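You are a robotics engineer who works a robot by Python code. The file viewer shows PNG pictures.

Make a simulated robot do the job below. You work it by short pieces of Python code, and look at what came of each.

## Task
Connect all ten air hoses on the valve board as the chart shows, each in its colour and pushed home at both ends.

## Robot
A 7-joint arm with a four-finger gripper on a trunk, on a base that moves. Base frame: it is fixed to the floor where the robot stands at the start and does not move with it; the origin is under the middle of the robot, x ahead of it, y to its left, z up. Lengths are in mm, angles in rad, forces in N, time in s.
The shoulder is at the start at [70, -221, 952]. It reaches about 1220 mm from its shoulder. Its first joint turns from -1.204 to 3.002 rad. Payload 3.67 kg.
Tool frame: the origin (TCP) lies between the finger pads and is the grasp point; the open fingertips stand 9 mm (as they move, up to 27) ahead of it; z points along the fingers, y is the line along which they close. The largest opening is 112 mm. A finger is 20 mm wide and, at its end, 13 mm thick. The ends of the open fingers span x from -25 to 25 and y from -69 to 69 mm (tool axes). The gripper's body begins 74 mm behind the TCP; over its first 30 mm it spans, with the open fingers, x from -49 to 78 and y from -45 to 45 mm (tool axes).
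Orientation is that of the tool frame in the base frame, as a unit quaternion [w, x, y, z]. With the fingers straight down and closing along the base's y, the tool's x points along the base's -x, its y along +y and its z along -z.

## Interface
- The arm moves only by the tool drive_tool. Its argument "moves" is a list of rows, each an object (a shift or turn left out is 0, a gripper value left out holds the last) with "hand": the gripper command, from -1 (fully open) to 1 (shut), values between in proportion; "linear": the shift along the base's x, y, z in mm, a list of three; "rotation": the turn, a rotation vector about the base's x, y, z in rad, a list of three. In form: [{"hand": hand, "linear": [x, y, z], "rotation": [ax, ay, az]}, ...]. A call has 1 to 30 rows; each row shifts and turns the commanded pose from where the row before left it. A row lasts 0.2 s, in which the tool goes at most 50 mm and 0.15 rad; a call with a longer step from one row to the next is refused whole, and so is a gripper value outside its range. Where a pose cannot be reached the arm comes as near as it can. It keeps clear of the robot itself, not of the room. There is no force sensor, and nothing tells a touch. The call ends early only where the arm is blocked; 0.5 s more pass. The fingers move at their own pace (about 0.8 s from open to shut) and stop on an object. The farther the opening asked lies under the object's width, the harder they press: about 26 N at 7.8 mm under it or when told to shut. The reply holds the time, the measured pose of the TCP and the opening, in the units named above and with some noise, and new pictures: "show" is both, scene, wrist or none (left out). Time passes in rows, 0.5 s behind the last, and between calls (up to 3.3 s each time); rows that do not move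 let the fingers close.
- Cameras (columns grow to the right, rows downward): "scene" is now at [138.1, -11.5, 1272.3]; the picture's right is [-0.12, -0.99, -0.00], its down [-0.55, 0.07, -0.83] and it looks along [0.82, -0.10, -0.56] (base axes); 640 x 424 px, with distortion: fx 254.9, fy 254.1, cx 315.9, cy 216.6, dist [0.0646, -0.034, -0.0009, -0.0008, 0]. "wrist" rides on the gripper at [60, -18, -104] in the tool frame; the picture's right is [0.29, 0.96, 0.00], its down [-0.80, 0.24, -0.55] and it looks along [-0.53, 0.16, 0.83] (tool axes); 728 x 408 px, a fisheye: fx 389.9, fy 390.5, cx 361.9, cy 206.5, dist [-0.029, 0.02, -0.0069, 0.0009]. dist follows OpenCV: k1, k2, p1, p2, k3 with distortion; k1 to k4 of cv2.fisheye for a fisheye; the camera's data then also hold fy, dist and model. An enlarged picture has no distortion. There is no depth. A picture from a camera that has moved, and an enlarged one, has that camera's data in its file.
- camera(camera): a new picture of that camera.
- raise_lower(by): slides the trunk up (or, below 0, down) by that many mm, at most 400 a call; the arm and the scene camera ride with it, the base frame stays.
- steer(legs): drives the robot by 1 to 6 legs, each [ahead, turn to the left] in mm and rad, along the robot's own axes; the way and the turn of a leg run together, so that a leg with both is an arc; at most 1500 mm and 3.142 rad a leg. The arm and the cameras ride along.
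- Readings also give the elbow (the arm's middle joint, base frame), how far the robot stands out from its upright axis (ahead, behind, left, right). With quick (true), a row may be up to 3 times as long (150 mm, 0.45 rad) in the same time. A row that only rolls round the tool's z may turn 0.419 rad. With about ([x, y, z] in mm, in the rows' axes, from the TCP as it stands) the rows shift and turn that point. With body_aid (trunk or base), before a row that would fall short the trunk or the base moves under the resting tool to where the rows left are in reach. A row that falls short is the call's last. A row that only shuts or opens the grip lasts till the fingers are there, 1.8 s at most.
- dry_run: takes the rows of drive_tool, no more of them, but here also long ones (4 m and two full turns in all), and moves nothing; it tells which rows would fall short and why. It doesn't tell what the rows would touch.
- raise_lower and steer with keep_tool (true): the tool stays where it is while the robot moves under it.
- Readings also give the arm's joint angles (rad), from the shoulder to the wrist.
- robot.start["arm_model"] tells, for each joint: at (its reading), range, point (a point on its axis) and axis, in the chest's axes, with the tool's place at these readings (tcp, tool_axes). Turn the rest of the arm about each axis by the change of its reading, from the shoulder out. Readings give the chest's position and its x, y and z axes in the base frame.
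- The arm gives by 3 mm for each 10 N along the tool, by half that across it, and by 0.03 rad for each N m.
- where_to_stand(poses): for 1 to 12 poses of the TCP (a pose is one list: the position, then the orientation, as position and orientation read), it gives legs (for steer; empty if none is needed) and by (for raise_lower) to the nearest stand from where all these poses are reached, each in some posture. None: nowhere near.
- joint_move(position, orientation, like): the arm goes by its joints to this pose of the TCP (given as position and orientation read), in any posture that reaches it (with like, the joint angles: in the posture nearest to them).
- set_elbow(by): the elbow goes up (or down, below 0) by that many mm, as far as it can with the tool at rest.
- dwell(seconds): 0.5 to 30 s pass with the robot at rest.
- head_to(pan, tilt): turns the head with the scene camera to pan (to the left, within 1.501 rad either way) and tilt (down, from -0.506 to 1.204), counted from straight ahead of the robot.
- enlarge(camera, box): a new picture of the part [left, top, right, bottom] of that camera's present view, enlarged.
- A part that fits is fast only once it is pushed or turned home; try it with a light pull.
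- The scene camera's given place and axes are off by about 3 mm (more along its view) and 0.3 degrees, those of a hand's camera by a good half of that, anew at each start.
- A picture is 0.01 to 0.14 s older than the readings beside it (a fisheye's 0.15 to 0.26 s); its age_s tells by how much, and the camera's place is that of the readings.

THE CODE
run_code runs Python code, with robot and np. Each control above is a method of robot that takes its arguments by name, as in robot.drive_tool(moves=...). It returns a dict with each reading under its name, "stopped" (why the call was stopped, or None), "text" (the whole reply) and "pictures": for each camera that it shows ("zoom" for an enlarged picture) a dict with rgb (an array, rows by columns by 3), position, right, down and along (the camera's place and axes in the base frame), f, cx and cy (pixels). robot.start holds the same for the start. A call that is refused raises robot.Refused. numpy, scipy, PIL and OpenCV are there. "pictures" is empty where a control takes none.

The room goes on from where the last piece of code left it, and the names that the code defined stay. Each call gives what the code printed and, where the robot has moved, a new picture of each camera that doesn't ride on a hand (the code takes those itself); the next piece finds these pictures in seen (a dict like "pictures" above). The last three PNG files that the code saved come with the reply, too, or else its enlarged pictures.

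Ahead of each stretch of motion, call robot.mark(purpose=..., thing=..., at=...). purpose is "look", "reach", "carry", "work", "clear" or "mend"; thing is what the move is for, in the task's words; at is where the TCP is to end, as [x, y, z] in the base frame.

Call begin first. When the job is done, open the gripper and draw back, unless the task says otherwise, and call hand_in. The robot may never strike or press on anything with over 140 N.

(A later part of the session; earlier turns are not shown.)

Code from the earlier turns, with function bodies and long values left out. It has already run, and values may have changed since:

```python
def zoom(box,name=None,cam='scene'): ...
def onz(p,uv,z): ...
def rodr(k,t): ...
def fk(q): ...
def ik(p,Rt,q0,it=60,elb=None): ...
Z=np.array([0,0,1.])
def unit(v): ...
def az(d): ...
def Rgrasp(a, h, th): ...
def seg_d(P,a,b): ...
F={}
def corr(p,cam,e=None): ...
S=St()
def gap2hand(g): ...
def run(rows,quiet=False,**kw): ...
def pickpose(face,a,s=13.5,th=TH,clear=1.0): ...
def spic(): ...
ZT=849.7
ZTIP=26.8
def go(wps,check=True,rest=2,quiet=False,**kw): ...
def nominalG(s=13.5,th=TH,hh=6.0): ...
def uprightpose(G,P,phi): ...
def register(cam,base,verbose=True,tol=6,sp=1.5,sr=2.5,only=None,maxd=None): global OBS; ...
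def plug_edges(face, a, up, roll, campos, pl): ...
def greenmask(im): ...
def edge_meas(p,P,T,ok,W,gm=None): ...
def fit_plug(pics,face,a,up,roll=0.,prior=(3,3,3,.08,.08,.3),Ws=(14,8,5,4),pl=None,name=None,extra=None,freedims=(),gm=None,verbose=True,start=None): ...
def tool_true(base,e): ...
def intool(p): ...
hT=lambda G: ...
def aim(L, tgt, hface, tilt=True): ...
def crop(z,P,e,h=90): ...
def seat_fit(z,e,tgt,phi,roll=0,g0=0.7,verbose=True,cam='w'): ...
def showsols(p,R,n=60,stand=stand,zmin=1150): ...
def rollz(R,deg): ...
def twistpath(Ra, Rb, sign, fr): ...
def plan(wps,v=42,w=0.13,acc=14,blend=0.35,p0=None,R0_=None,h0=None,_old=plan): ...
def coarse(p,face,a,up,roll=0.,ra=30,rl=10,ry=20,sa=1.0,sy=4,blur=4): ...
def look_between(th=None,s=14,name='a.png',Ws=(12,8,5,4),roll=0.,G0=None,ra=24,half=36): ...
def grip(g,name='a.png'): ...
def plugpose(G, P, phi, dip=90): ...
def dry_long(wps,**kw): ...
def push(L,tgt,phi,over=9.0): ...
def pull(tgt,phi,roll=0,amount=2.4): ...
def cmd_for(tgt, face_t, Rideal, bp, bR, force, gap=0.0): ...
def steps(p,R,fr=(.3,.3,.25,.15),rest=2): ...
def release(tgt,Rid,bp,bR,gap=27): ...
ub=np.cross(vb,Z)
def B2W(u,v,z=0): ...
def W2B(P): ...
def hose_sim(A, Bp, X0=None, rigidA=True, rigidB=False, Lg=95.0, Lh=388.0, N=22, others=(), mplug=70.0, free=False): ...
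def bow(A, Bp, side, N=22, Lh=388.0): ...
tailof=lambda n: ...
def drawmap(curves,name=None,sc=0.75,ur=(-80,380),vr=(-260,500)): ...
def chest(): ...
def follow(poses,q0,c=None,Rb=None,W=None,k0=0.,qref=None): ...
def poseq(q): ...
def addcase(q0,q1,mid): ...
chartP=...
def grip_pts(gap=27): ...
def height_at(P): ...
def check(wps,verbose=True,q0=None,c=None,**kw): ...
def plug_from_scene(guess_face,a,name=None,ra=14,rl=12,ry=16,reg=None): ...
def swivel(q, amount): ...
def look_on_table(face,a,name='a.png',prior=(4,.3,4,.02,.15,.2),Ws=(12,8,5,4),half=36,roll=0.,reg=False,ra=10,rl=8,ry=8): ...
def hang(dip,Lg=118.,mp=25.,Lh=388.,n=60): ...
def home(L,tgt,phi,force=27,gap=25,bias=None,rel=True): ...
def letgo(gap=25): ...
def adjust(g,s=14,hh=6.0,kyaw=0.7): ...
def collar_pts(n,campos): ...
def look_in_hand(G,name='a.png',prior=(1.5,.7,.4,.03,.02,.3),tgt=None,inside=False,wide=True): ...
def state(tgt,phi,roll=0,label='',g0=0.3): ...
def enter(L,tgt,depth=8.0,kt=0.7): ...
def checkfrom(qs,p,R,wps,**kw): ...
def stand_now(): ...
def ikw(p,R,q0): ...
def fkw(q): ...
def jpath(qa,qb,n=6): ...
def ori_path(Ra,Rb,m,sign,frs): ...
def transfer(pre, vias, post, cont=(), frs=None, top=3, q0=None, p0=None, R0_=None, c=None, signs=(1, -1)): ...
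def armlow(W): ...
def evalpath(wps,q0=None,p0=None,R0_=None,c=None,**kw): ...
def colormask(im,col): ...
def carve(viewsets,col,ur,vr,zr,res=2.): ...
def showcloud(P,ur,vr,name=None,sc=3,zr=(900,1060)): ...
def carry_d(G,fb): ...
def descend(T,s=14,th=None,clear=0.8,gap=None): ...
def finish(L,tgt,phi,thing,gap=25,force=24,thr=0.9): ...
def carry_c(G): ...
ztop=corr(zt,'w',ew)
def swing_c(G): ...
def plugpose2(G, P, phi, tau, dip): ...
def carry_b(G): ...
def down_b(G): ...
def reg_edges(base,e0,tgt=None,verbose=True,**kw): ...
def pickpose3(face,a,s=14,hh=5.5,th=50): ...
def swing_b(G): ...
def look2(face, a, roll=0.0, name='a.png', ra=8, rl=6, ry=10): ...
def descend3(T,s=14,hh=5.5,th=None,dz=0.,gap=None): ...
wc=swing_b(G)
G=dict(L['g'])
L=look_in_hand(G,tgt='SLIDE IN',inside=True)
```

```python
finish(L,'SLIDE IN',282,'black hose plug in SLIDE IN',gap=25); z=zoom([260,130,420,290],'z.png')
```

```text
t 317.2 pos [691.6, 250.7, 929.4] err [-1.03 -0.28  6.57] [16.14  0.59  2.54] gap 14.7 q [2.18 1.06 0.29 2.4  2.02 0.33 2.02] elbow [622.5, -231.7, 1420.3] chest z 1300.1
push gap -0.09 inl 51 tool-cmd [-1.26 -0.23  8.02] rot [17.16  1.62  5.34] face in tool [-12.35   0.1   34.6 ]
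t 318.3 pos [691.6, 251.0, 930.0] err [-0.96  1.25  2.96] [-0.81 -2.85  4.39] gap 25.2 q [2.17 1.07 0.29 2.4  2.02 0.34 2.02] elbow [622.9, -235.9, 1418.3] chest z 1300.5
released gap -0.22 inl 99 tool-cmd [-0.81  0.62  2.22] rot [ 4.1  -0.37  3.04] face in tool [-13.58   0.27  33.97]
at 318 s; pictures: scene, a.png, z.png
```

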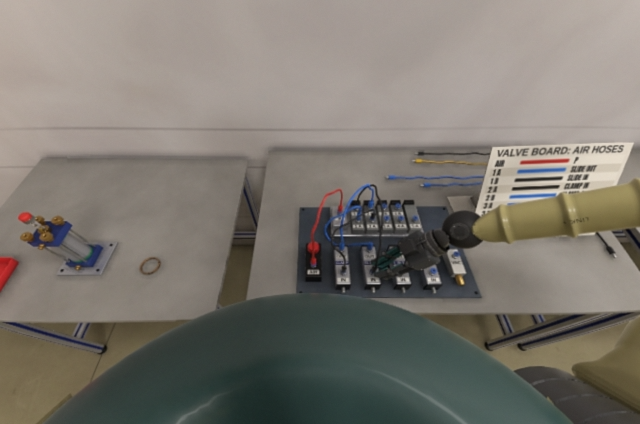

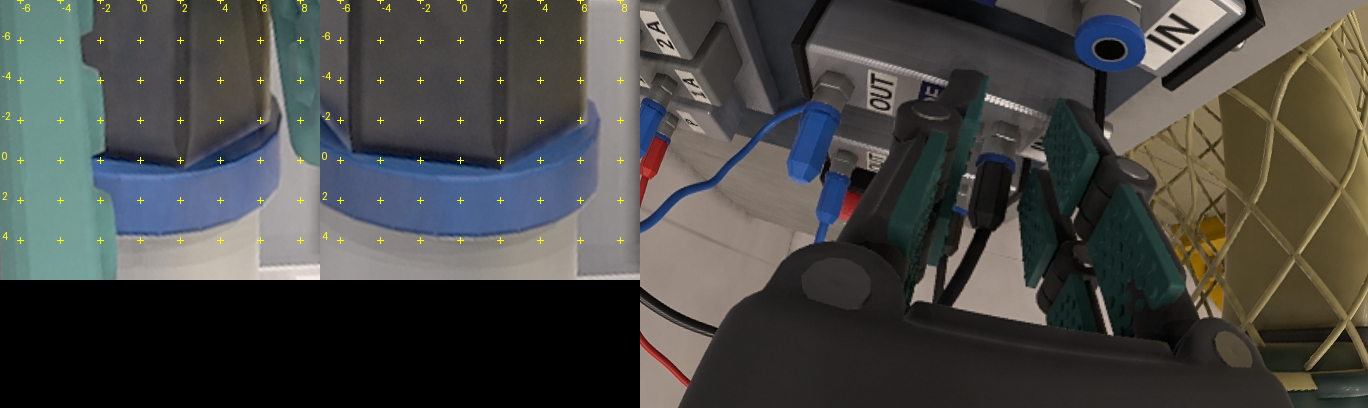

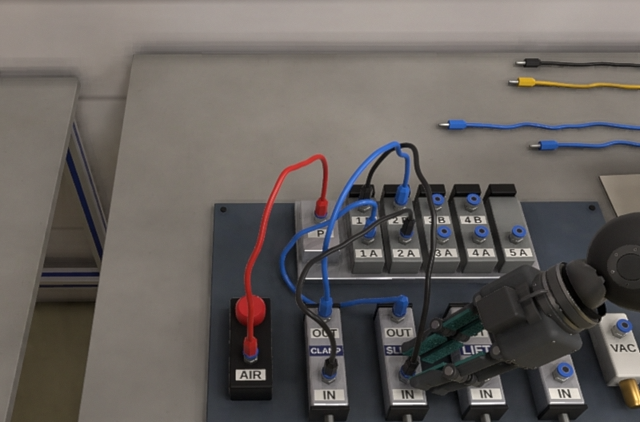

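```python
z=zoom([560,200,640,280],'z.png'); s=spic(); es=register('scene',s,verbose=False); cs=corr(z,'s',es)
print(onz(ztop,[30,362],856.2),onz(ztop,[3,305],853))
```

```text
[1268.33 -437.42  856.2 ] [1212.69 -437.52  853.  ]
at 318 s; pictures: z.png
```

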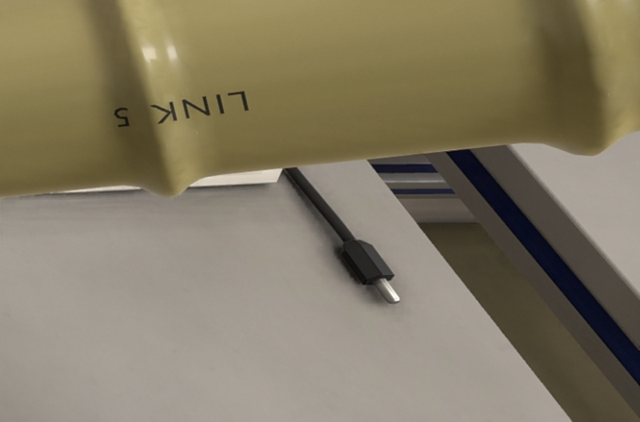

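```python
p1=onz(cs,[395,300],856.2); p2=onz(cs,[350,242],856.2); a_=unit(p1-p2); print(p1,p2)
gK4=plug_from_scene(p1-a_*15,a_,'a.png',ra=8,rl=6,ry=12); print(W2B(gK4['face']))
for px,zz in (([277,182],ZT+1),([370,163],ZT),([572,420],ZT),([288,170],ZT+3),([505,165],ZT)): p_=onz(cs,px,zz); print(px,p_,W2B(p_))
print(W2B(chartP[[0,-1]]),chartP.shape)
```

```text
[ 837.86 -481.58  856.2 ] [ 877.03 -476.06  856.2 ]
fit n 158 inl 131 x [ 0.61 -0.01  0.91] [ 0.09 -2.06 -3.99] {} sd [0.16 0.2  0.28] [0.49 0.76]
face [ 851.11 -479.17  856.2 ] az -173.9
[  78.13 -604.58  856.2 ]
[277, 182] [ 922.22 -459.72  850.7 ] [ 151.   -593.41  850.7 ]
[370, 163] [ 944.73 -528.22  849.7 ] [ 165.51 -664.04  849.7 ]
[572, 420] [ 771.91 -547.97  849.7 ] [  -8.43 -663.86  849.7 ]
[288, 170] [ 931.07 -469.01  852.7 ] [ 158.72 -603.65  852.7 ]
[505, 165] [ 952.52 -614.41  849.7 ] [ 163.38 -750.55  849.7 ]
[[ 145.67 -166.26  850.  ]
 [ 309.92 -583.83 1116.  ]] (504, 3)
at 318 s; pictures: a.png
```

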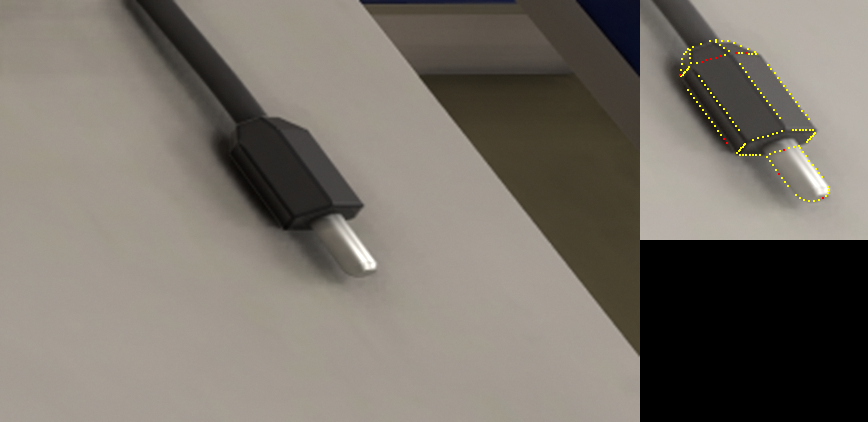

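```python
fK,aK=gK4['face'],gK4['a']; TH1=24; TH=58
pp,Rp=pickpose(fK,aK,s=13,th=TH1); G1=nominalG(13,TH1,5.7); Gn=nominalG(14,TH,5.5)
f2=np.array([725,-478,856.2]); a2=az(174); pd,Rd=pickpose(f2,a2,s=13,th=TH1); p2,R2=pickpose(f2,a2,s=14,th=TH)
def carry_f(G):
    return [plugpose(G,*x) for x in [((720,-478,905),174,6),((700,-470,1080),176,36),((690,-420,1230),180,55),((690,-10,1250),184,58),((800,150,1260),198,58),((940,300,1245),218,58),((975,335,1215),230,60)]]
def down_f(G):
    return [plugpose(G,*x) for x in [((985,325,1130),230,66),((985,295,1060),229,76),((948,255,1000),228.5,86),(F['3B']+[3,0,40],228.5,90),(F['3B']+[0,0,24],228.5,90)]]
cont=[[(pp,Rp),(pd,Rd),(p2,R2)]+carry_f(Gn)+down_f(Gn)]
pre=[(S.p-S.R[:,2]*55,S.R),(S.p-S.R[:,2]*100,S.R)]
wps=transfer(pre,[(700,0,1050),(760,-380,1030)],[(pp+[-25,0,90],Rp),(pp+[-12,0,45],Rp)],cont=cont,top=5)
cost,qs,info=evalpath(wps); c2,q2,i2=evalpath(cont[0],qs[-1],wps[-1][0],wps[-1][1]); print(qs[::3].round(2)); print(q2[::3].round(2),q2[-1])
```

```text
443 1 [-0.75  0.21 -0.62] [ 2.19  1.07 -0.15  1.07  2.35  1.23  2.6 ] {'rows': 23, 'miss': 0.1, 'chart': 79, 'low': 81, 'mar': 0.12, 'dq': 0.22, 'elbow': [612, -242, 1414]} [{'rows': 45, 'miss': 100.9, 'chart': 47, 'low': 92, 'mar': 0.0, 'dq': 0.31, 'elbow': [714, -25, 1598]}]
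444 1 [-0.57 -0.32 -0.75] [ 2.19  1.09 -0.11  1.07  2.3   1.25  2.62] {'rows': 24, 'miss': 0.1, 'chart': 79, 'low': 81, 'mar': 0.12, 'dq': 0.22, 'elbow': [604, -248, 1409]} [{'rows': 45, 'miss': 100.9, 'chart': 47, 'low': 92, 'mar': 0.0, 'dq': 0.32, 'elbow': [714, -25, 1598]}]
462 1 [-0.46  0.01 -0.89] [ 2.19  1.06 -0.16  1.07  2.36  1.22  2.59] {'rows': 22, 'miss': 0.9, 'chart': 79, 'low': 80, 'mar': 0.0, 'dq': 0.22, 'elbow': [615, -240, 1415]} [{'rows': 45, 'miss': 100.9, 'chart': 47, 'low': 92, 'mar': 0.0, 'dq': 0.3, 'elbow': [714, -25, 1598]}]
464 1 [-0.56  0.27 -0.79] [ 2.16  1.   -0.25  1.07  2.5   1.17  2.54] {'rows': 21, 'miss': 2.0, 'chart': 79, 'low': 81, 'mar': 0.0, 'dq': 0.24, 'elbow': [637, -223, 1424]} [{'rows': 45, 'miss': 100.9, 'chart': 47, 'low': 92, 'mar': 0.0, 'dq': 0.27, 'elbow': [714, -25, 1598]}]
580 1 [-0.13  0.01 -0.99] [ 2.12  0.92 -0.36  1.07  2.67  1.13  2.45] {'rows': 21, 'miss': 11.7, 'chart': 79, 'low': 81, 'mar': 0.0, 'dq': 0.3, 'elbow': [665, -199, 1430]} []
[[ 2.22  1.12  0.28  2.39  2.04  0.39  1.99]
 [ 2.7   1.37  0.04  2.35  2.16  0.86  1.96]
 [ 2.83  1.28 -0.1   2.17  2.38  1.25  1.98]
 [ 2.75  1.13 -0.17  1.97  2.44  1.51  2.06]
 [ 2.63  1.02 -0.25  1.74  2.38  1.61  2.16]
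 [ 2.56  0.98 -0.34  1.52  2.31  1.56  2.29]
 [ 2.46  1.01 -0.33  1.29  2.3   1.4   2.48]
 [ 2.24  1.07 -0.18  1.09  2.34  1.24  2.6 ]]
[[ 2.13  1.07 -0.11  1.04  2.36  1.22  2.59]
 [ 2.3   1.14 -0.29  1.19  2.34  1.14  2.73]
 [ 1.99  1.08 -0.15  1.01  2.41  1.43  2.71]
 [ 1.98  1.03 -0.17  0.96  2.4   1.62  2.67]
 [ 2.77  0.98 -0.66  1.35  2.35  1.35  2.72]
 [ 2.97  0.68 -0.95  1.59  2.69  1.07  2.46]
 [ 2.97  0.43 -1.02  1.82  2.86  0.95  2.3 ]
 [ 2.97  0.26 -0.92  2.08  2.86  0.86  2.4 ]
 [ 2.97  0.12 -0.75  2.29  2.86  0.82  2.54]
 [ 2.97  0.09 -0.46  2.36  2.86  0.83  2.73]
 [ 2.97  0.19 -0.1   2.25  2.86  0.84  2.97]
 [ 2.89  0.19  0.13  2.05  2.86  0.88  2.95]
 [ 2.68  0.18  0.27  1.88  2.79  0.84  2.78]
 [ 2.55  0.28  0.19  2.02  2.71  0.4   2.75]
 [ 2.44  0.48  0.06  2.21  2.58 -0.1   2.63]] [ 2.36  0.51  0.03  2.24  2.55 -0.22  2.6 ]
at 318 s; pictures: none, as the robot has not moved
```

```python
c_,Rb=chest()
qn,e=ik(Rb.T@(pp-c_),Rb.T@Rp,[2.13,1.07,-.11,1.04,2.36-np.pi,-1.22,2.59-np.pi]); print(qn,e)
def carry_f(G):
    return [plugpose(G,*x) for x in [((720,-478,905),174,6),((705,-420,1050),170,34),((700,-270,1170),165,52),((700,-30,1235),172,58),((800,150,1255),195,58),((940,300,1245),218,58),((975,335,1215),230,60)]]
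cw=[(pd,Rd),(p2,R2)]+carry_f(Gn)+down_f(Gn)
c2,q2,i2=evalpath(cw,qn,pp,Rp); print(i2); print(q2[::3].round(2),q2[-1])
print(robot.joint_move.__doc__)
```

```text
[ 2.01  1.06 -0.04  0.99 -0.75 -1.2  -0.56] 3.543206640616993e-05
{'rows': 41, 'miss': 6.5, 'chart': 48, 'low': 92, 'mar': 0.0, 'dq': 0.32, 'elbow': [691, -104, 1555]}
[[ 2.06  1.08 -0.07  1.03 -0.76 -1.19 -0.53]
 [ 2.33  1.15 -0.34  1.21 -0.79 -1.18 -0.38]
 [ 1.8   1.02 -0.07  0.88 -0.69 -1.58 -0.49]
 [ 2.31  1.05 -0.34  1.16 -0.79 -1.52 -0.38]
 [ 2.94  0.88 -0.76  1.58 -0.73 -1.22 -0.26]
 [ 2.97  0.52 -0.89  1.9  -0.37 -0.9  -0.37]
 [ 2.97  0.22 -0.88  2.16 -0.07 -0.77 -0.52]
 [ 2.97 -0.06 -0.78  2.33  0.21 -0.77 -0.68]
 [ 2.97 -0.25 -0.56  2.33  0.4  -0.84 -0.8 ]
 [ 2.94 -0.3  -0.33  2.19  0.45 -0.9  -0.83]
 [ 2.82 -0.32 -0.18  1.97  0.44 -0.94 -0.88]
 [ 2.67 -0.22 -0.08  1.92  0.45 -0.73 -1.07]
 [ 2.53  0.16  0.03  2.09  0.52 -0.23 -1.33]
 [ 2.38  0.67  0.14  2.24  0.34  0.17 -1.54]] [ 2.34  0.69  0.15  2.24  0.32  0.19 -1.55]
None
at 318 s; pictures: none, as the robot has not moved
```

```python
paths={
'A':[((715,-478,905),174,6),((600,-450,1020),165,28),((590,-280,1080),135,40),((690,-60,1150),125,50),((790,130,1245),150,57),((930,290,1250),205,58),((975,335,1215),230,60)],
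'B':[((715,-478,905),174,6),((620,-460,1060),170,32),((620,-300,1140),160,48),((700,-40,1205),165,55),((800,150,1250),190,58),((940,300,1245),218,58),((975,335,1215),230,60)],
'C':[((715,-478,900),174,4),((540,-450,950),165,14),((600,-250,1000),115,25),((740,-20,1100),110,42),((830,140,1235),140,55),((930,290,1250),205,58),((975,335,1215),230,60)]}
starts={'flip':np.array([2.13,1.07,-.11,1.04,2.36,1.22,2.59]),'norm':qn}
for k,q_ in(('flip2',[1.7,1.3,.6,1.0,2.0,1.4,2.7]),('norm2',[1.7,1.3,.6,1.0,2.0-np.pi,-1.4,2.7-np.pi])): starts[k]=ik(Rb.T@(pp-c_),Rb.T@Rp,q_)[0]; print(k,starts[k])
for pn,P_ in paths.items():
    for sn,q_ in starts.items():
        cw=[(pd,Rd),(p2,R2)]+[plugpose(Gn,*x) for x in P_]+down_f(Gn); c2,q2,i2=evalpath(cw,q_,pp,Rp); print(pn,sn,round(c2),i2,q2[-1].round(2),'max',q2.max(0).round(2))
```

```text
flip2 [1.83 1.29 0.61 0.99 1.88 1.42 2.72]
norm2 [ 1.83  1.29  0.61  0.99 -1.26 -1.42 -0.42]
A flip 753 {'rows': 45, 'miss': 214.7, 'chart': 50, 'low': 96, 'mar': 0.0, 'dq': 0.31, 'elbow': [714, -21, 1599]} [ 2.36  0.5   0.03  2.24  2.53 -0.23  2.62] max [2.97 1.15 0.28 2.3  2.86 1.67 3.  ]
A norm 114 {'rows': 45, 'miss': 13.4, 'chart': 50, 'low': 96, 'mar': 0.0, 'dq': 0.31, 'elbow': [704, -60, 1582]} [ 2.36  0.59  0.08  2.24 -0.24  0.19 -0.93] max [2.97 1.15 0.12 2.35 0.27 0.19 0.26]
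A flip2 1529 {'rows': 45, 'miss': 479.4, 'chart': 50, 'low': 96, 'mar': 0.0, 'dq': 0.31, 'elbow': [602, -262, 1325]} [1.78 1.22 1.01 2.23 1.18 0.72 3.  ] max [2.28 2.08 1.64 2.35 2.01 2.01 3.  ]
A norm2 238 {'rows': 45, 'miss': 54.3, 'chart': 50, 'low': 87, 'mar': 0.0, 'dq': 0.31, 'elbow': [576, -273, 1246]} [ 1.28  1.27  1.56  2.24 -1.99 -0.86  0.33] max [ 2.27  2.09  1.67  2.35 -1.13 -0.86  1.7 ]
B flip 308 {'rows': 42, 'miss': 67.3, 'chart': 50, 'low': 95, 'mar': 0.0, 'dq': 0.31, 'elbow': [714, -22, 1599]} [ 2.36  0.5   0.03  2.24  2.53 -0.22  2.62] max [2.97 1.15 0.28 2.35 2.86 1.68 3.  ]
B norm 95 {'rows': 42, 'miss': 8.0, 'chart': 50, 'low': 95, 'mar': 0.0, 'dq': 0.32, 'elbow': [695, -91, 1564]} [ 2.35  0.66  0.13  2.24  0.15  0.18 -1.37] max [ 2.97  1.15  0.13  2.35  0.37  0.18 -0.38]
B flip2 1045 {'rows': 42, 'miss': 318.8, 'chart': 50, 'low': 95, 'mar': 0.0, 'dq': 0.32, 'elbow': [588, -270, 1282]} [1.52 1.25 1.31 2.24 1.18 0.81 3.  ] max [2.31 2.03 1.76 2.34 2.02 2.01 3.  ]
B norm2 252 {'rows': 42, 'miss': 60.3, 'chart': 50, 'low': 85, 'mar': 0.0, 'dq': 0.32, 'elbow': [573, -274, 1237]} [ 1.22  1.27  1.63  2.24 -2.   -0.88  0.32] max [ 2.31  2.04  1.77  2.35 -1.13 -0.88  1.07]
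C flip 960 {'rows': 49, 'miss': 285.7, 'chart': 50, 'low': 95, 'mar': 0.0, 'dq': 0.25, 'elbow': [714, -21, 1599]} [ 2.36  0.5   0.03  2.24  2.53 -0.23  2.63] max [2.91 1.15 0.28 2.24 2.86 1.68 3.  ]
C norm 79 {'rows': 49, 'miss': 0.4, 'chart': 50, 'low': 95, 'mar': 0.0, 'dq': 0.25, 'elbow': [718, -6, 1605]} [ 2.36  0.47  0.01  2.24 -0.72  0.25 -0.4 ] max [2.97 1.15 0.33 2.26 0.02 0.25 0.66]
C flip2 1660 {'rows': 49, 'miss': 521.5, 'chart': 50, 'low': 94, 'mar': 0.0, 'dq': 0.24, 'elbow': [580, -272, 1256]} [1.35 1.26 1.5  2.24 1.17 0.86 3.  ] max [2.2  2.03 1.96 2.32 2.02 2.01 3.  ]
C norm2 228 {'rows': 49, 'miss': 49.9, 'chart': 50, 'low': 88, 'mar': 0.0, 'dq': 0.24, 'elbow': [577, -273, 1252]} [ 1.33  1.27  1.51  2.24 -1.99 -0.85  0.34] max [ 2.2   2.05  1.63  2.26 -1.13 -0.85  1.89]
at 318 s; pictures: none, as the robot has not moved
```

```python
def elbow_family(p,R,q0,n=6,step=0.12):
    # postures along the self-motion, by joint 3
    out=[]; q=np.array(q0,float); c_,Rb=chest()
    for k in range(n):
        q,e=ik(Rb.T@(p-c_),Rb.T@R,q); out.append(q.copy())
        x,Rq,pts,axs=fk(q); J=np.r_[np.cross(axs,x-pts).T/300,axs.T]; nv=np.linalg.svd(J)[2][-1]; q=q+nv/nv[2]*step
    return out
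fam=elbow_family(pp,Rp,starts['flip'],6,0.13)
paths['D']=[((715,-478,905),174,6),((640,-460,1060),176,32),((650,-300,1150),178,50),((700,-40,1215),186,56),((800,150,1250),205,58),((940,300,1245),224,58),((975,335,1215),230,60)]
paths['E']=[((715,-478,905),174,6),((600,-470,1040),180,30),((640,-300,1130),190,46),((730,-60,1200),205,54),((830,130,1245),218,58),((940,300,1245),228,58),((975,335,1215),230,60)]
for pn in 'BDE':
    for q_ in fam:
        cw=[(pd,Rd),(p2,R2)]+[plugpose(Gn,*x) for x in paths[pn]]+down_f(Gn); c2,q2,i2=evalpath(cw,q_,pp,Rp); print(pn,q_[2].round(2),round(c2),i2['miss'],i2['chart'],i2['low'],i2['dq'],q2[-1].round(2),'max',q2.max(0).round(2))
```

```text
B -0.04 308 67.3 50 95 0.32 [ 2.36  0.5   0.03  2.24  2.53 -0.22  2.62] max [2.97 1.15 0.28 2.35 2.86 1.68 3.  ]
B 0.1 311 67.3 50 95 0.38 [ 2.36  0.5   0.03  2.24  2.53 -0.22  2.62] max [2.97 1.26 0.28 2.35 2.86 1.72 3.  ]
B 0.24 316 67.3 50 95 0.46 [ 2.36  0.5   0.03  2.24  2.53 -0.22  2.62] max [2.97 1.4  0.28 2.35 2.86 1.75 3.  ]
B 0.37 319 67.3 50 95 0.54 [ 2.36  0.5   0.03  2.24  2.53 -0.22  2.62] max [2.97 1.57 0.35 2.35 2.86 1.85 3.  ]
B 0.5 1050 319.1 50 95 0.42 [1.59 1.25 1.23 2.24 1.18 0.79 3.  ] max [2.46 2.03 1.71 2.34 2.08 2.01 3.  ]
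B 0.63 1044 318.7 50 95 0.3 [1.51 1.25 1.32 2.24 1.18 0.81 3.  ] max [2.28 2.03 1.78 2.34 2.   2.01 3.  ]
D -0.04 297 69.0 48 91 0.32 [ 2.36  0.52  0.04  2.24  2.6  -0.21  2.54] max [2.97 1.15 0.25 2.35 2.86 1.68 2.88]
D 0.1 300 69.0 48 91 0.38 [ 2.36  0.52  0.04  2.24  2.6  -0.21  2.54] max [2.97 1.26 0.25 2.35 2.86 1.72 2.88]
D 0.24 309 69.0 48 91 0.44 [ 2.36  0.52  0.04  2.24  2.6  -0.21  2.54] max [2.97 1.4  0.25 2.35 2.86 1.75 2.91]
D 0.37 318 69.0 48 91 0.51 [ 2.36  0.52  0.04  2.24  2.6  -0.21  2.54] max [2.97 1.57 0.35 2.35 2.86 1.83 2.95]
D 0.5 831 245.5 48 91 0.41 [1.55 1.25 1.27 2.24 1.18 0.8  3.  ] max [2.49 1.99 1.77 2.34 2.09 2.01 3.  ]
D 0.63 828 246.1 48 91 0.31 [1.49 1.26 1.34 2.24 1.17 0.82 3.  ] max [2.29 1.99 1.81 2.34 2.01 2.01 3.  ]
E -0.04 219 43.1 48 92 0.31 [ 2.36  0.53  0.05  2.24  2.63 -0.21  2.51] max [2.97 1.15 0.24 2.27 2.86 1.68 2.76]
E 0.1 222 43.1 48 92 0.38 [ 2.36  0.53  0.05  2.24  2.63 -0.21  2.51] max [2.97 1.26 0.24 2.27 2.86 1.72 2.84]
E 0.24 231 43.1 48 92 0.46 [ 2.36  0.53  0.05  2.24  2.63 -0.21  2.51] max [2.97 1.4  0.24 2.27 2.86 1.75 2.91]
E 0.37 240 43.1 48 92 0.54 [ 2.36  0.53  0.05  2.24  2.63 -0.21  2.51] max [2.97 1.57 0.35 2.27 2.86 1.83 2.95]
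E 0.5 599 168.0 48 92 0.42 [1.43 1.26 1.4  2.24 1.17 0.83 3.  ] max [2.45 2.   1.83 2.27 2.09 2.01 3.  ]
E 0.63 594 168.3 48 92 0.31 [1.42 1.26 1.42 2.24 1.17 0.84 3.  ] max [2.26 2.   1.84 2.27 2.01 2.01 3.  ]
at 318 s; pictures: none, as the robot has not moved
```

```python
def jsim(qa,qb,n=16):
    c_,Rb=chest(); out=[]
    for t in np.linspace(0,1,n+1):
        x,Rq,pts,_=fk(qa+(qb-qa)*t); W=pts@Rb.T+c_; p=Rb@x+c_; R=Rb@Rq; cam=p+R@[70,-18,-104]
        cl=min(seg_d(chartP,W[3],W[5]).min()-48,seg_d(chartP,W[5],p-R[:,2]*90).min()-50,seg_d(chartP,p-R[:,2]*90,p+R[:,2]*27).min()-40,np.linalg.norm(chartP-cam,axis=1).min()-25)
        out.append(np.r_[p,cam[2],cl])
    return np.array(out).round()
pre=[(S.p-S.R[:,2]*55,S.R),(S.p-S.R[:,2]*90+[0,-40,20],S.R)]
cost,qs,info=evalpath(pre); qa=qs[-1]; print(qa,info)
pj=pp+[-70,0,130]; qb,e=ik(Rb.T@(pj-c_),Rb.T@Rp,qn+[.2,0,0,0,0,0,0]); print(qb,e)
print(jsim(qa,qb))
cw=[(pp+[-12,0,45],Rp),(pp,Rp),(pd,Rd),(p2,R2)]+[plugpose(Gn,*x) for x in paths['C']]+down_f(Gn); c2,q2,i2=evalpath(cw,qb,pj,Rp); print(i2); print(q2[::3].round(2))
```

```text
[ 2.97  1.36 -0.23  2.38  2.15  0.79  1.86] {'rows': 5, 'miss': 0.2, 'chart': 223, 'low': 80, 'mar': 0.0, 'dq': 0.29, 'elbow': [449, -312, 1393]}
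[ 2.65  1.1  -0.42  1.27 -0.94 -1.29 -0.48] 2.5460290089415885e-05
[[ 704.  154. 1016. 1052.  189.]
 [ 769.  112.  992. 1049.  128.]
 [ 828.   67.  978. 1057.   85.]
 [ 880.   22.  976. 1073.   27.]
 [ 924.  -18.  981. 1092.  -28.]
 [ 958.  -54.  990. 1109.  -34.]
 [ 982.  -83. 1000. 1121.  -31.]
 [ 995. -107. 1008. 1125.  -37.]
 [ 999. -128. 1010. 1119.  -34.]
 [ 993. -149. 1007. 1106.  -35.]
 [ 979. -174.  999. 1090.  -36.]
 [ 957. -205.  987. 1074.  -38.]
 [ 928. -245.  975. 1063.  -23.]
 [ 894. -294.  968. 1063.   12.]
 [ 858. -352.  970. 1075.   55.]
 [ 819. -415.  985. 1100.  108.]
 [ 782. -479. 1015. 1139.  169.]]
{'rows': 53, 'miss': 3.2, 'chart': 45, 'low': 85, 'mar': 0.0, 'dq': 0.25, 'elbow': [720, 1, 1608]}
[[ 2.59  1.11 -0.37  1.24 -0.95 -1.29 -0.48]
 [ 2.06  1.1   0.01  1.01 -0.85 -1.24 -0.52]
 [ 2.39  1.21 -0.29  1.21 -0.91 -1.21 -0.34]
 [ 1.86  1.08 -0.02  0.92 -0.78 -1.56 -0.44]
 [ 2.14  1.12 -0.2   1.07 -0.86 -1.62 -0.38]
 [ 2.72  1.07 -0.79  1.43 -0.79 -1.4  -0.28]
 [ 2.88  0.96 -0.95  1.63 -0.54 -1.28 -0.04]
 [ 2.97  0.83 -1.    1.86 -0.28 -1.09  0.24]
 [ 2.96  0.66 -0.88  2.08 -0.15 -0.88  0.43]
 [ 2.92  0.46 -0.65  2.23 -0.06 -0.73  0.63]
 [ 2.94  0.26 -0.4   2.26 -0.03 -0.73  0.7 ]
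 [ 2.97  0.13 -0.17  2.19 -0.07 -0.82  0.65]
 [ 2.93  0.15 -0.01  2.11 -0.17 -0.86  0.45]
 [ 2.86  0.2   0.15  2.02 -0.29 -0.89  0.21]
 [ 2.75  0.24  0.29  1.93 -0.41 -0.91 -0.06]
 [ 2.6   0.29  0.33  1.92 -0.53 -0.75 -0.24]
 [ 2.5   0.39  0.19  2.09 -0.66 -0.25 -0.25]
 [ 2.4   0.46  0.01  2.24 -0.76  0.22 -0.34]]
at 318 s; pictures: none, as the robot has not moved
```

```python
def turnto(R,z):
    z=unit(z); k=np.cross(R[:,2],z); n=np.linalg.norm(k); return rodr(k/n,np.arcsin(n))@R
res=[]
for pA,zA in [((700,130,1040),(0.1,0.8,-0.58)),((695,120,1050),(0.25,0.8,-0.55)),((690,110,1030),(0.0,0.75,-0.65))]:
    pre=[(S.p-S.R[:,2]*55,S.R),(np.array(pA,float),turnto(S.R,zA))]; cost,qs,info=evalpath(pre); qa=qs[-1]
    for pB in [(700,-330,1050),(740,-400,1040),(680,-250,1060)]:
        for zB in [(-0.2,0,-1),(0.1,-0.2,-1),(0.3,-0.2,-1),(0.4,0,-1)]:
            RB=turnto(Rp,zB); qb,e=ik(Rb.T@(np.array(pB)-c_),Rb.T@RB,[2.4,1.2,0.0,1.6,-.9,-.8,-.5]); J_=jsim(qa,qb)
            d=unit(np.array(pB)-J_[0,:3]); dev=np.linalg.norm(np.cross(J_[:,:3]-J_[0,:3],d),axis=1).max()
            res.append((round(dev),J_[:,4].min(),J_[:,2].min(),J_[:,3].min(),pA,zA,pB,zB,qa.round(2),qb.round(2),round(e,3),info['miss']))
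res.sort(key=lambda r:r[0])
for r in res[:10]: print(r)
```

```text
(80, np.float64(176.0), np.float64(940.0), np.float64(1000.0), (690, 110, 1030), (0.0, 0.75, -0.65), (680, -250, 1060), (0.4, 0, -1), array([ 2.97,  1.09, -0.64,  2.39,  2.86,  0.56,  1.04]), array([ 2.95,  0.58, -1.07,  2.22,  1.08, -0.27, -2.22]), np.float64(0.0), 85.9)
(86, np.float64(196.0), np.float64(919.0), np.float64(967.0), (700, 130, 1040), (0.1, 0.8, -0.58), (680, -250, 1060), (0.4, 0, -1), array([ 2.97,  1.14, -0.76,  2.44,  2.86,  0.5 ,  1.  ]), array([ 2.95,  0.58, -1.07,  2.22,  1.08, -0.27, -2.22]), np.float64(0.0), 143.4)
(86, np.float64(151.0), np.float64(929.0), np.float64(1000.0), (690, 110, 1030), (0.0, 0.75, -0.65), (700, -330, 1050), (0.3, -0.2, -1), array([ 2.97,  1.09, -0.64,  2.39,  2.86,  0.56,  1.04]), array([ 2.97,  0.66, -1.02,  2.1 , -0.21, -0.07, -1.  ]), np.float64(0.001), 85.9)
(87, np.float64(198.0), np.float64(906.0), np.float64(955.0), (695, 120, 1050), (0.25, 0.8, -0.55), (680, -250, 1060), (0.1, -0.2, -1), array([ 2.97,  1.06, -1.02,  2.51,  2.86,  0.45,  0.85]), array([ 2.95,  0.57, -0.9 ,  2.23, -1.1 , -0.25, -0.02]), np.float64(0.001), 248.8)
(88, np.float64(228.0), np.float64(912.0), np.float64(955.0), (695, 120, 1050), (0.25, 0.8, -0.55), (680, -250, 1060), (0.4, 0, -1), array([ 2.97,  1.06, -1.02,  2.51,  2.86,  0.45,  0.85]), array([ 2.95,  0.58, -1.07,  2.22,  1.08, -0.27, -2.22]), np.float64(0.0), 248.8)
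(89, np.float64(149.0), np.float64(914.0), np.float64(967.0), (700, 130, 1040), (0.1, 0.8, -0.58), (680, -250, 1060), (0.1, -0.2, -1), array([ 2.97,  1.14, -0.76,  2.44,  2.86,  0.5 ,  1.  ]), array([ 2.95,  0.57, -0.9 ,  2.23, -1.1 , -0.25, -0.02]), np.float64(0.001), 143.4)
(90, np.float64(146.0), np.float64(927.0), np.float64(1000.0), (690, 110, 1030), (0.0, 0.75, -0.65), (700, -330, 1050), (0.4, 0, -1), array([ 2.97,  1.09, -0.64,  2.39,  2.86,  0.56,  1.04]), array([ 2.96,  0.68, -1.09,  2.03,  0.72, -0.32, -1.9 ]), np.float64(0.0), 85.9)
(90, np.float64(129.0), np.float64(938.0), np.float64(1000.0), (690, 110, 1030), (0.0, 0.75, -0.65), (680, -250, 1060), (0.1, -0.2, -1), array([ 2.97,  1.09, -0.64,  2.39,  2.86,  0.56,  1.04]), array([ 2.95,  0.57, -0.9 ,  2.23, -1.1 , -0.25, -0.02]), np.float64(0.001), 85.9)
(90, np.float64(170.0), np.float64(932.0), np.float64(1000.0), (690, 110, 1030), (0.0, 0.75, -0.65), (680, -250, 1060), (0.3, -0.2, -1), array([ 2.97,  1.09, -0.64,  2.39,  2.86,  0.56,  1.04]), array([ 2.91,  0.53, -0.99,  2.28, -1.04,  0.06, -0.09]), np.float64(0.0), 85.9)
(93, np.float64(170.0), np.float64(905.0), np.float64(967.0), (700, 130, 1040), (0.1, 0.8, -0.58), (700, -330, 1050), (0.3, -0.2, -1), array([ 2.97,  1.14, -0.76,  2.44,  2.86,  0.5 ,  1.  ]), array([ 2.97,  0.66, -1.02,  2.1 , -0.21, -0.07, -1.  ]), np.float64(0.001), 143.4)
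at 318 s; pictures: none, as the robot has not moved
```

```python
pre=[(S.p-S.R[:,2]*55,S.R),(S.p-S.R[:,2]*100,S.R)]
tr=wps[:2]+wps[2:-2:2]+wps[-2:]
for pn in 'BDE':
    full=tr+[(pp,Rp),(pd,Rd),(p2,R2)]+[plugpose(Gn,*x) for x in paths[pn]]+down_f(Gn); print(pn,len(tr),len(full)); print(dry_long(full))
```

```text
B 8 23
(70, 3, 'would fall short: row 15, 16, 17, 18, 19, 20 (row 15: joint 1, 5 at its end (1 is at the shoulder); short by 84.0 mm and 0.087 rad; another posture of the arm reaches the last pose; with body_aid the robot looks for a place from which the rows are in reach)')
D 8 23
(69, 3, 'would fall short: row 15, 16, 17, 18, 19, 20 (row 15: joint 1, 5 at its end (1 is at the shoulder); short by 85.0 mm and 0.087 rad; another posture of the arm reaches the last pose; with body_aid the robot looks for a place from which the rows are in reach)')
E 8 23
(70, 3, 'would fall short: row 16, 17, 18, 19, 20 (row 16: joint 1, 5 at its end (1 is at the shoulder); short by 82.0 mm and 0.105 rad; another posture of the arm reaches the last pose; with body_aid the robot looks for a place from which the rows are in reach)')
at 318 s; pictures: scene
```

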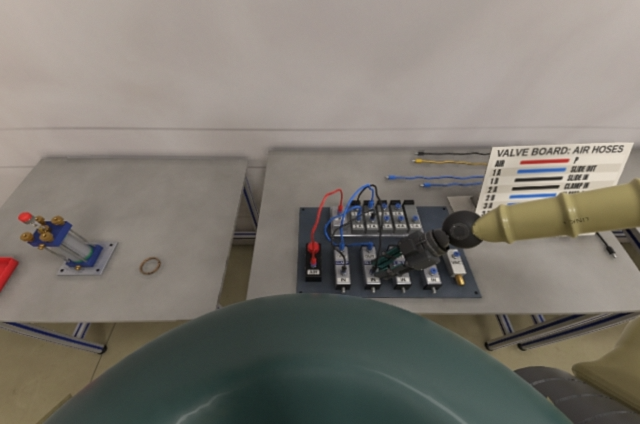

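```python
def clear(q):
    c_,Rb=chest(); x,Rq,pts,_=fk(q); W=pts@Rb.T+c_; p=Rb@x+c_; R=Rb@Rq
    return round(min(seg_d(chartP,W[3],W[5]).min()-48,seg_d(chartP,W[5],p-R[:,2]*90).min()-50,seg_d(chartP,W[1],W[3]).min()-70)),W[3].round().astype(int).tolist()
gH3=plug_from_scene([1116,195,856],az(96)); gH4=plug_from_scene([1088,68,856],az(96)); gY=plug_from_scene([1223,84,856],az(92)); gK1=plug_from_scene([1271,70,856],az(96))
for n,g_ in(('H3',gH3),('H4',gH4),('Y',gY),('K1',gK1)): print(n,W2B(g_['face']))
for th in(52,56):
    p_,R_=pickpose(gH3['face'],gH3['a'],s=14,th=th); print('H3',th)
    for q_ in elbow_family(p_,R_,[1.9,-.2,-.6,1.3,1.0,-1.5,0.0],8,0.2): print(q_.round(2),clear(q_))
```

```text
fit n 142 inl 136 x [ 0.31 -0.01  0.24] [ 0.14  0.05 -3.09] {} sd [0.15 0.2  0.25] [0.51 0.84]
face [1115.59  201.3   856.22] az 96.0
fit n 149 inl 143 x [ 0.31 -0.    0.03] [-0.04  1.03 -0.52] {} sd [0.18 0.2  0.22] [0.49 0.75]
face [1087.25   70.23  856.19] az 99.0
fit n 155 inl 136 x [ 0.21 -0.01 -0.82] [0.1  3.21 0.87] {} sd [0.18 0.2  0.3 ] [0.5  0.93]
face [1222.71   86.14  856.21] az 92.8
fit n 149 inl 121 x [-0.22 -0.01  0.  ] [ 0.22  2.44 -1.  ] {} sd [0.2  0.2  0.29] [0.51 0.97]
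face [1270.03   69.67  856.23] az 97.6
H3 [418.81  41.11 856.22]
H4 [375.64 -85.85 856.19]
Y [512.03 -85.56 856.21]
K1 [ 557.15 -107.33  856.23]
H3 52
[ 1.76  0.04 -0.51  1.23  1.38 -1.48  0.48] (40, [860, 204, 1366])
[ 1.81  0.17 -0.32  1.23  1.18 -1.35  0.52] (26, [855, 147, 1389])
[ 1.84  0.3  -0.12  1.23  0.97 -1.22  0.6 ] (11, [844, 85, 1399])
[ 1.85  0.43  0.08  1.23  0.73 -1.11  0.7 ] (-4, [829, 26, 1394])
[ 1.82  0.55  0.28  1.23  0.49 -1.03  0.82] (-19, [811, -26, 1377])
[ 1.77  0.66  0.48  1.23  0.25 -0.99  0.96] (-30, [792, -70, 1352])
[ 1.69  0.75  0.68  1.23  0.03 -0.97  1.09] (-43, [774, -103, 1322])
[ 1.6   0.81  0.89  1.23 -0.17 -0.98  1.22] (-38, [757, -126, 1289])
H3 56
[ 1.74  0.08 -0.49  1.2   1.39 -1.53  0.48] (30, [862, 188, 1356])
[ 1.79  0.2  -0.29  1.2   1.19 -1.4   0.52] (15, [855, 131, 1377])
[ 1.82  0.33 -0.09  1.2   0.97 -1.27  0.59] (-1, [844, 72, 1385])
[ 1.82  0.45  0.1   1.2   0.75 -1.17  0.69] (-17, [828, 15, 1379])
[ 1.79  0.57  0.3   1.2   0.52 -1.09  0.8 ] (-29, [810, -35, 1362])
[ 1.73  0.67  0.51  1.2   0.29 -1.04  0.93] (-42, [791, -75, 1337])
[ 1.66  0.76  0.71  1.2   0.08 -1.02  1.05] (-40, [772, -106, 1308])
[ 1.57  0.82  0.91  1.2  -0.11 -1.02  1.16] (-47, [756, -128, 1277])
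at 318 s; pictures: 1450_zoom.png, 1451_zoom.png, 1452_zoom.png
```

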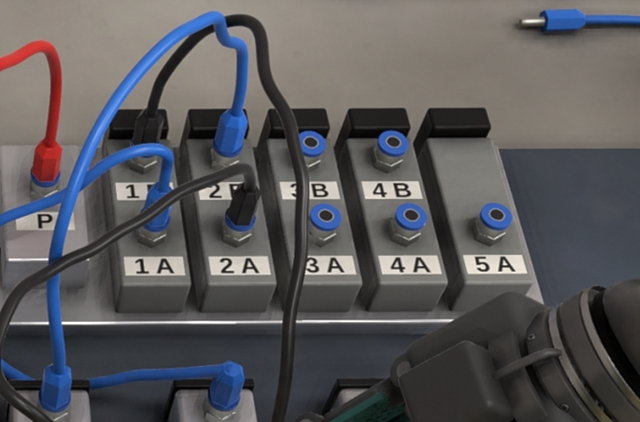

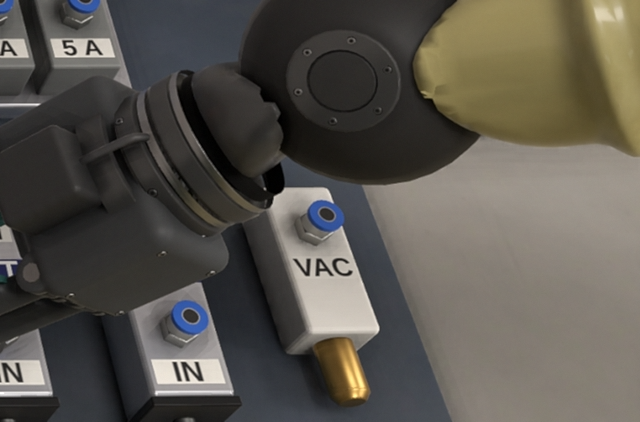

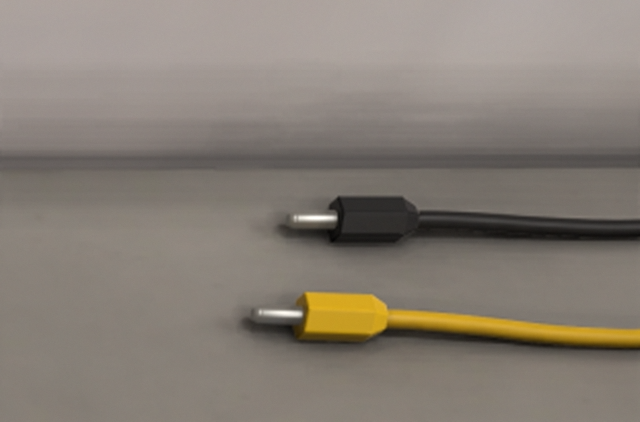

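```python
def toppose(face,a,th=12,rev=False,lean=0.,clear=1.0,gap=22):
    # steep grasp of a lying plug with the lower finger pair; lean: degrees towards the robot
    a=unit(np.array(a)*[1,1,0]); R=Rgrasp(-a if rev else a,Z,th); c1=np.array([face[0],face[1],ZT+clear+(gap/2+13)*np.sin(np.radians(abs(lean)))])-a*(4 if rev else 17)
    ax=a*np.sign(np.cross(a,Z)@(-ub)); R=rodr(ax,np.radians(lean))@R
    return c1-R@np.array([-25,0,ZTIP]),R
print(toppose(gK1['face'],gK1['a'],lean=7)[1][:,2])
TH=58; Gn=nominalG(14,TH,5.5)
fR=B2W(535,10,856.2); aR=az(287); p2,R2=pickpose(fR,aR,s=14,th=TH)
def carry_f(G):
    return [plugpose(G,*x) for x in [(B2W(528,12,900),287,8),(B2W(420,40,990),265,48),(B2W(300,75,1005),238,78),(F['3B']+[10,-5,55],228.5,89),(F['3B']+[0,0,24],228.5,90)]]
pre=[(S.p-S.R[:,2]*55,S.R),(S.p-S.R[:,2]*90+[10,0,0],S.R)]
import time; opts={}
for rev in(True,False):
    t0=time.time(); pp,Rp=toppose(gK1['face'],gK1['a'],rev=rev,lean=7)
    dr=[toppose(B2W(u,v,0),az(A),rev=rev,lean=l,clear=c) for u,v,A,l,c in((553,100,98,7,5),(520,270,112,3,5),(440,420,128,0,1))]
    print('rev',rev); w_=transfer(pre,[(880,150,1060),(1150,90,1000)],[(pp+[-15,0,85],Rp),(pp+[-5,0,45],Rp)],cont=[[(pp,Rp)]+dr],top=4); opts[rev]=(w_,pp,Rp,dr); print(time.time()-t0)
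```

```text
[ 0.09  0.22 -0.97]
rev True
38 1 None [1.84 0.47 0.45 1.02 2.16 0.88 1.85] {'rows': 18, 'miss': 0.1, 'chart': 64, 'low': 81, 'mar': 0.12, 'dq': 0.16, 'elbow': [827, 21, 1396]} [{'rows': 15, 'miss': 0.1, 'chart': 88, 'low': 174, 'mar': 0.31, 'dq': 0.07, 'elbow': [840, 312, 1403]}]
38 1 [-0.17 -0.06 -0.98] [1.84 0.47 0.46 1.02 2.14 0.89 1.85] {'rows': 18, 'miss': 0.1, 'chart': 93, 'low': 81, 'mar': 0.12, 'dq': 0.16, 'elbow': [826, 18, 1394]} [{'rows': 15, 'miss': 0.1, 'chart': 88, 'low': 174, 'mar': 0.31, 'dq': 0.07, 'elbow': [841, 310, 1401]}]
39 1 [-0.33  0.23 -0.92] [1.85 0.45 0.41 1.02 2.2  0.87 1.84] {'rows': 18, 'miss': 0.1, 'chart': 67, 'low': 81, 'mar': 0.12, 'dq': 0.16, 'elbow': [828, 27, 1400]} [{'rows': 15, 'miss': 0.1, 'chart': 91, 'low': 174, 'mar': 0.29, 'dq': 0.07, 'elbow': [836, 320, 1408]}]
39 1 [ 0.18 -0.06 -0.98] [1.83 0.49 0.5  1.02 2.1  0.9  1.87] {'rows': 18, 'miss': 0.1, 'chart': 88, 'low': 81, 'mar': 0.12, 'dq': 0.18, 'elbow': [825, 11, 1390]} [{'rows': 15, 'miss': 0.1, 'chart': 84, 'low': 174, 'mar': 0.33, 'dq': 0.07, 'elbow': [844, 301, 1396]}]
6.300284385681152
rev False
66 -1 [ 0.37 -0.26 -0.89] [ 1.69  0.65  0.87  0.93  2.29  1.01 -1.58] {'rows': 30, 'miss': 0.1, 'chart': 67, 'low': 81, 'mar': 0.12, 'dq': 0.29, 'elbow': [802, -55, 1329]} [{'rows': 15, 'miss': 0.1, 'chart': 36, 'low': 134, 'mar': 0.52, 'dq': 0.07, 'elbow': [863, 213, 1334]}]
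67 -1 [ 0.17  0.14 -0.98] [ 1.64  0.68  0.99  0.93  2.18  1.05 -1.54] {'rows': 27, 'miss': 0.1, 'chart': 59, 'low': 81, 'mar': 0.12, 'dq': 0.23, 'elbow': [798, -65, 1312]} [{'rows': 15, 'miss': 0.1, 'chart': 29, 'low': 124, 'mar': 0.55, 'dq': 0.08, 'elbow': [864, 198, 1312]}]
70 -1 [-0.21  0.14 -0.97] [ 1.62  0.69  1.06  0.93  2.12  1.07 -1.53] {'rows': 27, 'miss': 0.1, 'chart': 55, 'low': 81, 'mar': 0.12, 'dq': 0.19, 'elbow': [795, -70, 1302]} [{'rows': 15, 'miss': 0.1, 'chart': 24, 'low': 119, 'mar': 0.57, 'dq': 0.08, 'elbow': [865, 190, 1299]}]
74 -1 [-0.41 -0.25 -0.88] [ 1.6   0.69  1.09  0.93  2.09  1.08 -1.52] {'rows': 28, 'miss': 0.1, 'chart': 53, 'low': 81, 'mar': 0.12, 'dq': 0.18, 'elbow': [794, -72, 1298]} [{'rows': 15, 'miss': 0.1, 'chart': 22, 'low': 116, 'mar': 0.57, 'dq': 0.08, 'elbow': [864, 187, 1294]}]
4.308880090713501
at 318 s; pictures: none, as the robot has not moved
```

```python
for rev in (True,False):
    w_,pp,Rp,dr=opts[rev]; cost,qs,info=evalpath(w_+[(pp,Rp)]+dr); qe=qs[-1]; print('rev',rev,qe.round(2))
    pe,Re=dr[-1]
    w2=transfer([(pe+[0,0,45],Re)],[((pe+p2)/2+[-20,0,90])],[(p2+[0,0,80],R2),(p2+[0,0,45],R2)],cont=[[(p2,R2)]+carry_f(Gn)],top=4,q0=qe,p0=pe,R0_=Re)
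    cost,qs,info=evalpath(w2+[(p2,R2)]+carry_f(Gn),qe,pe,Re); print(qs[::4].round(2),qs[-1].round(2))
```

```text
rev True [ 1.83 -0.1   0.59  1.21  2.11  0.91  2.02]
36 1 [ 0.31 -0.68 -0.67] [ 1.82 -0.11  0.06  1.11  1.88  1.13  2.34] {'rows': 13, 'miss': 0.1, 'chart': 319, 'low': 124, 'mar': 0.19, 'dq': 0.08, 'elbow': [845, 301, 1390]} [{'rows': 17, 'miss': 0.1, 'chart': 138, 'low': 89, 'mar': 0.12, 'dq': 0.31, 'elbow': [722, 12, 1611]}]
36 1 [ 0.41 -0.24 -0.88] [ 1.82 -0.12  0.04  1.11  1.9   1.12  2.34] {'rows': 13, 'miss': 0.1, 'chart': 315, 'low': 124, 'mar': 0.28, 'dq': 0.13, 'elbow': [844, 306, 1390]} [{'rows': 17, 'miss': 0.1, 'chart': 138, 'low': 89, 'mar': 0.16, 'dq': 0.3, 'elbow': [721, 6, 1609]}]
37 1 [ 0.49 -0.47 -0.73] [ 1.82 -0.12  0.03  1.11  1.91  1.12  2.34] {'rows': 13, 'miss': 0.1, 'chart': 316, 'low': 124, 'mar': 0.19, 'dq': 0.14, 'elbow': [843, 307, 1390]} [{'rows': 17, 'miss': 0.1, 'chart': 138, 'low': 89, 'mar': 0.17, 'dq': 0.3, 'elbow': [720, 4, 1609]}]
38 1 None [ 1.82 -0.1   0.07  1.11  1.87  1.14  2.35] {'rows': 12, 'miss': 0.1, 'chart': 319, 'low': 124, 'mar': 0.3, 'dq': 0.07, 'elbow': [845, 298, 1390]} [{'rows': 17, 'miss': 0.1, 'chart': 138, 'low': 89, 'mar': 0.1, 'dq': 0.32, 'elbow': [723, 16, 1612]}]
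[[ 1.85 -0.09  0.59  1.22  2.12  0.92  2.01]
 [ 1.98 -0.19  0.38  1.31  2.01  1.05  2.22]
 [ 1.94 -0.18  0.13  1.26  1.89  1.13  2.35]
 [ 1.76 -0.1   0.06  1.07  1.88  1.12  2.35]
 [ 2.05  0.15  0.26  1.36  2.11  0.99  2.31]
 [ 2.23  0.45  0.35  1.66  2.28  0.8   2.43]
 [ 2.43  0.6   0.17  2.07  2.27  0.24  2.79]] [ 2.36  0.43 -0.01  2.24  2.33 -0.28  2.86]
rev False [ 1.68  0.11  0.9   1.16  2.23  0.97 -1.37]
62 1 [-0.59 -0.32 -0.74] [ 1.8  -0.26 -0.21  1.11  2.18  0.98  2.26] {'rows': 35, 'miss': 0.1, 'chart': 283, 'low': 124, 'mar': 0.14, 'dq': 0.17, 'elbow': [826, 368, 1382]} [{'rows': 17, 'miss': 0.1, 'chart': 138, 'low': 89, 'mar': 0.14, 'dq': 0.23, 'elbow': [709, -43, 1590]}]
62 1 [-0.22 -0.74 -0.63] [ 1.8  -0.28 -0.23  1.11  2.21  0.97  2.25] {'rows': 33, 'miss': 0.1, 'chart': 283, 'low': 124, 'mar': 0.15, 'dq': 0.16, 'elbow': [824, 375, 1380]} [{'rows': 17, 'miss': 0.1, 'chart': 138, 'low': 89, 'mar': 0.1, 'dq': 0.22, 'elbow': [708, -47, 1588]}]
87 1 [-0.09 -0.6  -0.79] [ 1.79 -0.32 -0.32  1.11  2.32  0.93  2.21] {'rows': 31, 'miss': 0.1, 'chart': 283, 'low': 124, 'mar': 0.08, 'dq': 0.15, 'elbow': [817, 395, 1373]} [{'rows': 17, 'miss': 0.1, 'chart': 138, 'low': 89, 'mar': 0.0, 'dq': 0.22, 'elbow': [706, -55, 1584]}]
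91 1 [ 0.32 -0.73 -0.61] [ 1.79 -0.31 -0.29  1.11  2.28  0.94  2.22] {'rows': 30, 'miss': 0.1, 'chart': 283, 'low': 124, 'mar': 0.01, 'dq': 0.15, 'elbow': [820, 388, 1376]} [{'rows': 17, 'miss': 0.1, 'chart': 138, 'low': 89, 'mar': 0.01, 'dq': 0.22, 'elbow': [706, -54, 1585]}]
[[ 1.7   0.12  0.9   1.17  2.23  0.98 -1.37]
 [ 1.72  0.09  0.87  1.02  2.4   1.27 -1.12]
 [ 1.68  0.03  0.76  0.81  2.53  1.56 -0.74]
 [ 1.66 -0.02  0.63  0.65  2.57  1.77 -0.31]
 [ 1.65 -0.05  0.48  0.57  2.56  1.87  0.14]
 [ 1.65 -0.08  0.32  0.56  2.51  1.83  0.59]
 [ 1.73 -0.1   0.17  0.72  2.43  1.63  1.08]
 [ 1.82 -0.16  0.    0.96  2.32  1.31  1.65]
 [ 1.83 -0.26 -0.2   1.13  2.18  0.98  2.25]
 [ 1.99 -0.11 -0.03  1.28  2.33  0.87  2.18]
 [ 2.22  0.2   0.15  1.55  2.56  0.77  2.17]
 [ 2.41  0.45  0.13  1.95  2.69  0.36  2.35]
 [ 2.36  0.55  0.06  2.24  2.72 -0.2   2.41]] [ 2.36  0.55  0.06  2.24  2.72 -0.2   2.41]
at 318 s; pictures: none, as the robot has not moved
```

```python
pp,Rp=toppose(gK1['face'],gK1['a'],rev=True,lean=7)
wps=transfer(pre,[(880,175,1060),(1150,110,1000)],[(pp+[-18,0,85],Rp),(pp+[-8,0,45],Rp)],cont=[[(pp,Rp)]+opts[True][3]],top=1,signs=(1,))
robot.mark(purpose='reach',thing='black hose for 3B - GATE IN',at=pp.tolist())
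ww=list(wps); ww[3]=(ww[3][0],ww[3][1],gap2hand(29)); ww[6]=(ww[6][0],ww[6][1],gap2hand(23))
go(ww,v=44,w=0.14,acc=14)
T=look_on_table(gK1['face'],gK1['a'],ra=6,rl=6,ry=6); z=zoom([260,130,420,290],'z.png')
```

```text
38 1 None [1.85 0.47 0.44 1.04 2.16 0.88 1.86] {'rows': 18, 'miss': 0.1, 'chart': 85, 'low': 81, 'mar': 0.12, 'dq': 0.16, 'elbow': [826, 20, 1399]} [{'rows': 15, 'miss': 0.1, 'chart': 89, 'low': 174, 'mar': 0.31, 'dq': 0.07, 'elbow': [839, 313, 1403]}]
t 322.8 pos [1262.9, 47.1, 932.2] err [1.66 0.61 2.4 ] [-0.92  2.1   1.86] gap 22.7 q [1.85 0.47 0.45 1.03 2.15 0.88 1.85] elbow [826.1, 14.8, 1397.7] chest z 1300.6
fit n 116 inl 106 x [-0.18 -0.07  0.07] [ 0.45 -1.16 -5.56] {} sd [0.09 0.28 0.05] [0.51 0.19]
face [1271.61   70.71  856.24] az 96.7 dip -0.7 tool-cmd [1.9  2.07 1.66] [-0.28  1.41  0.86]
at 323 s; pictures: scene, a.png, z.png
```

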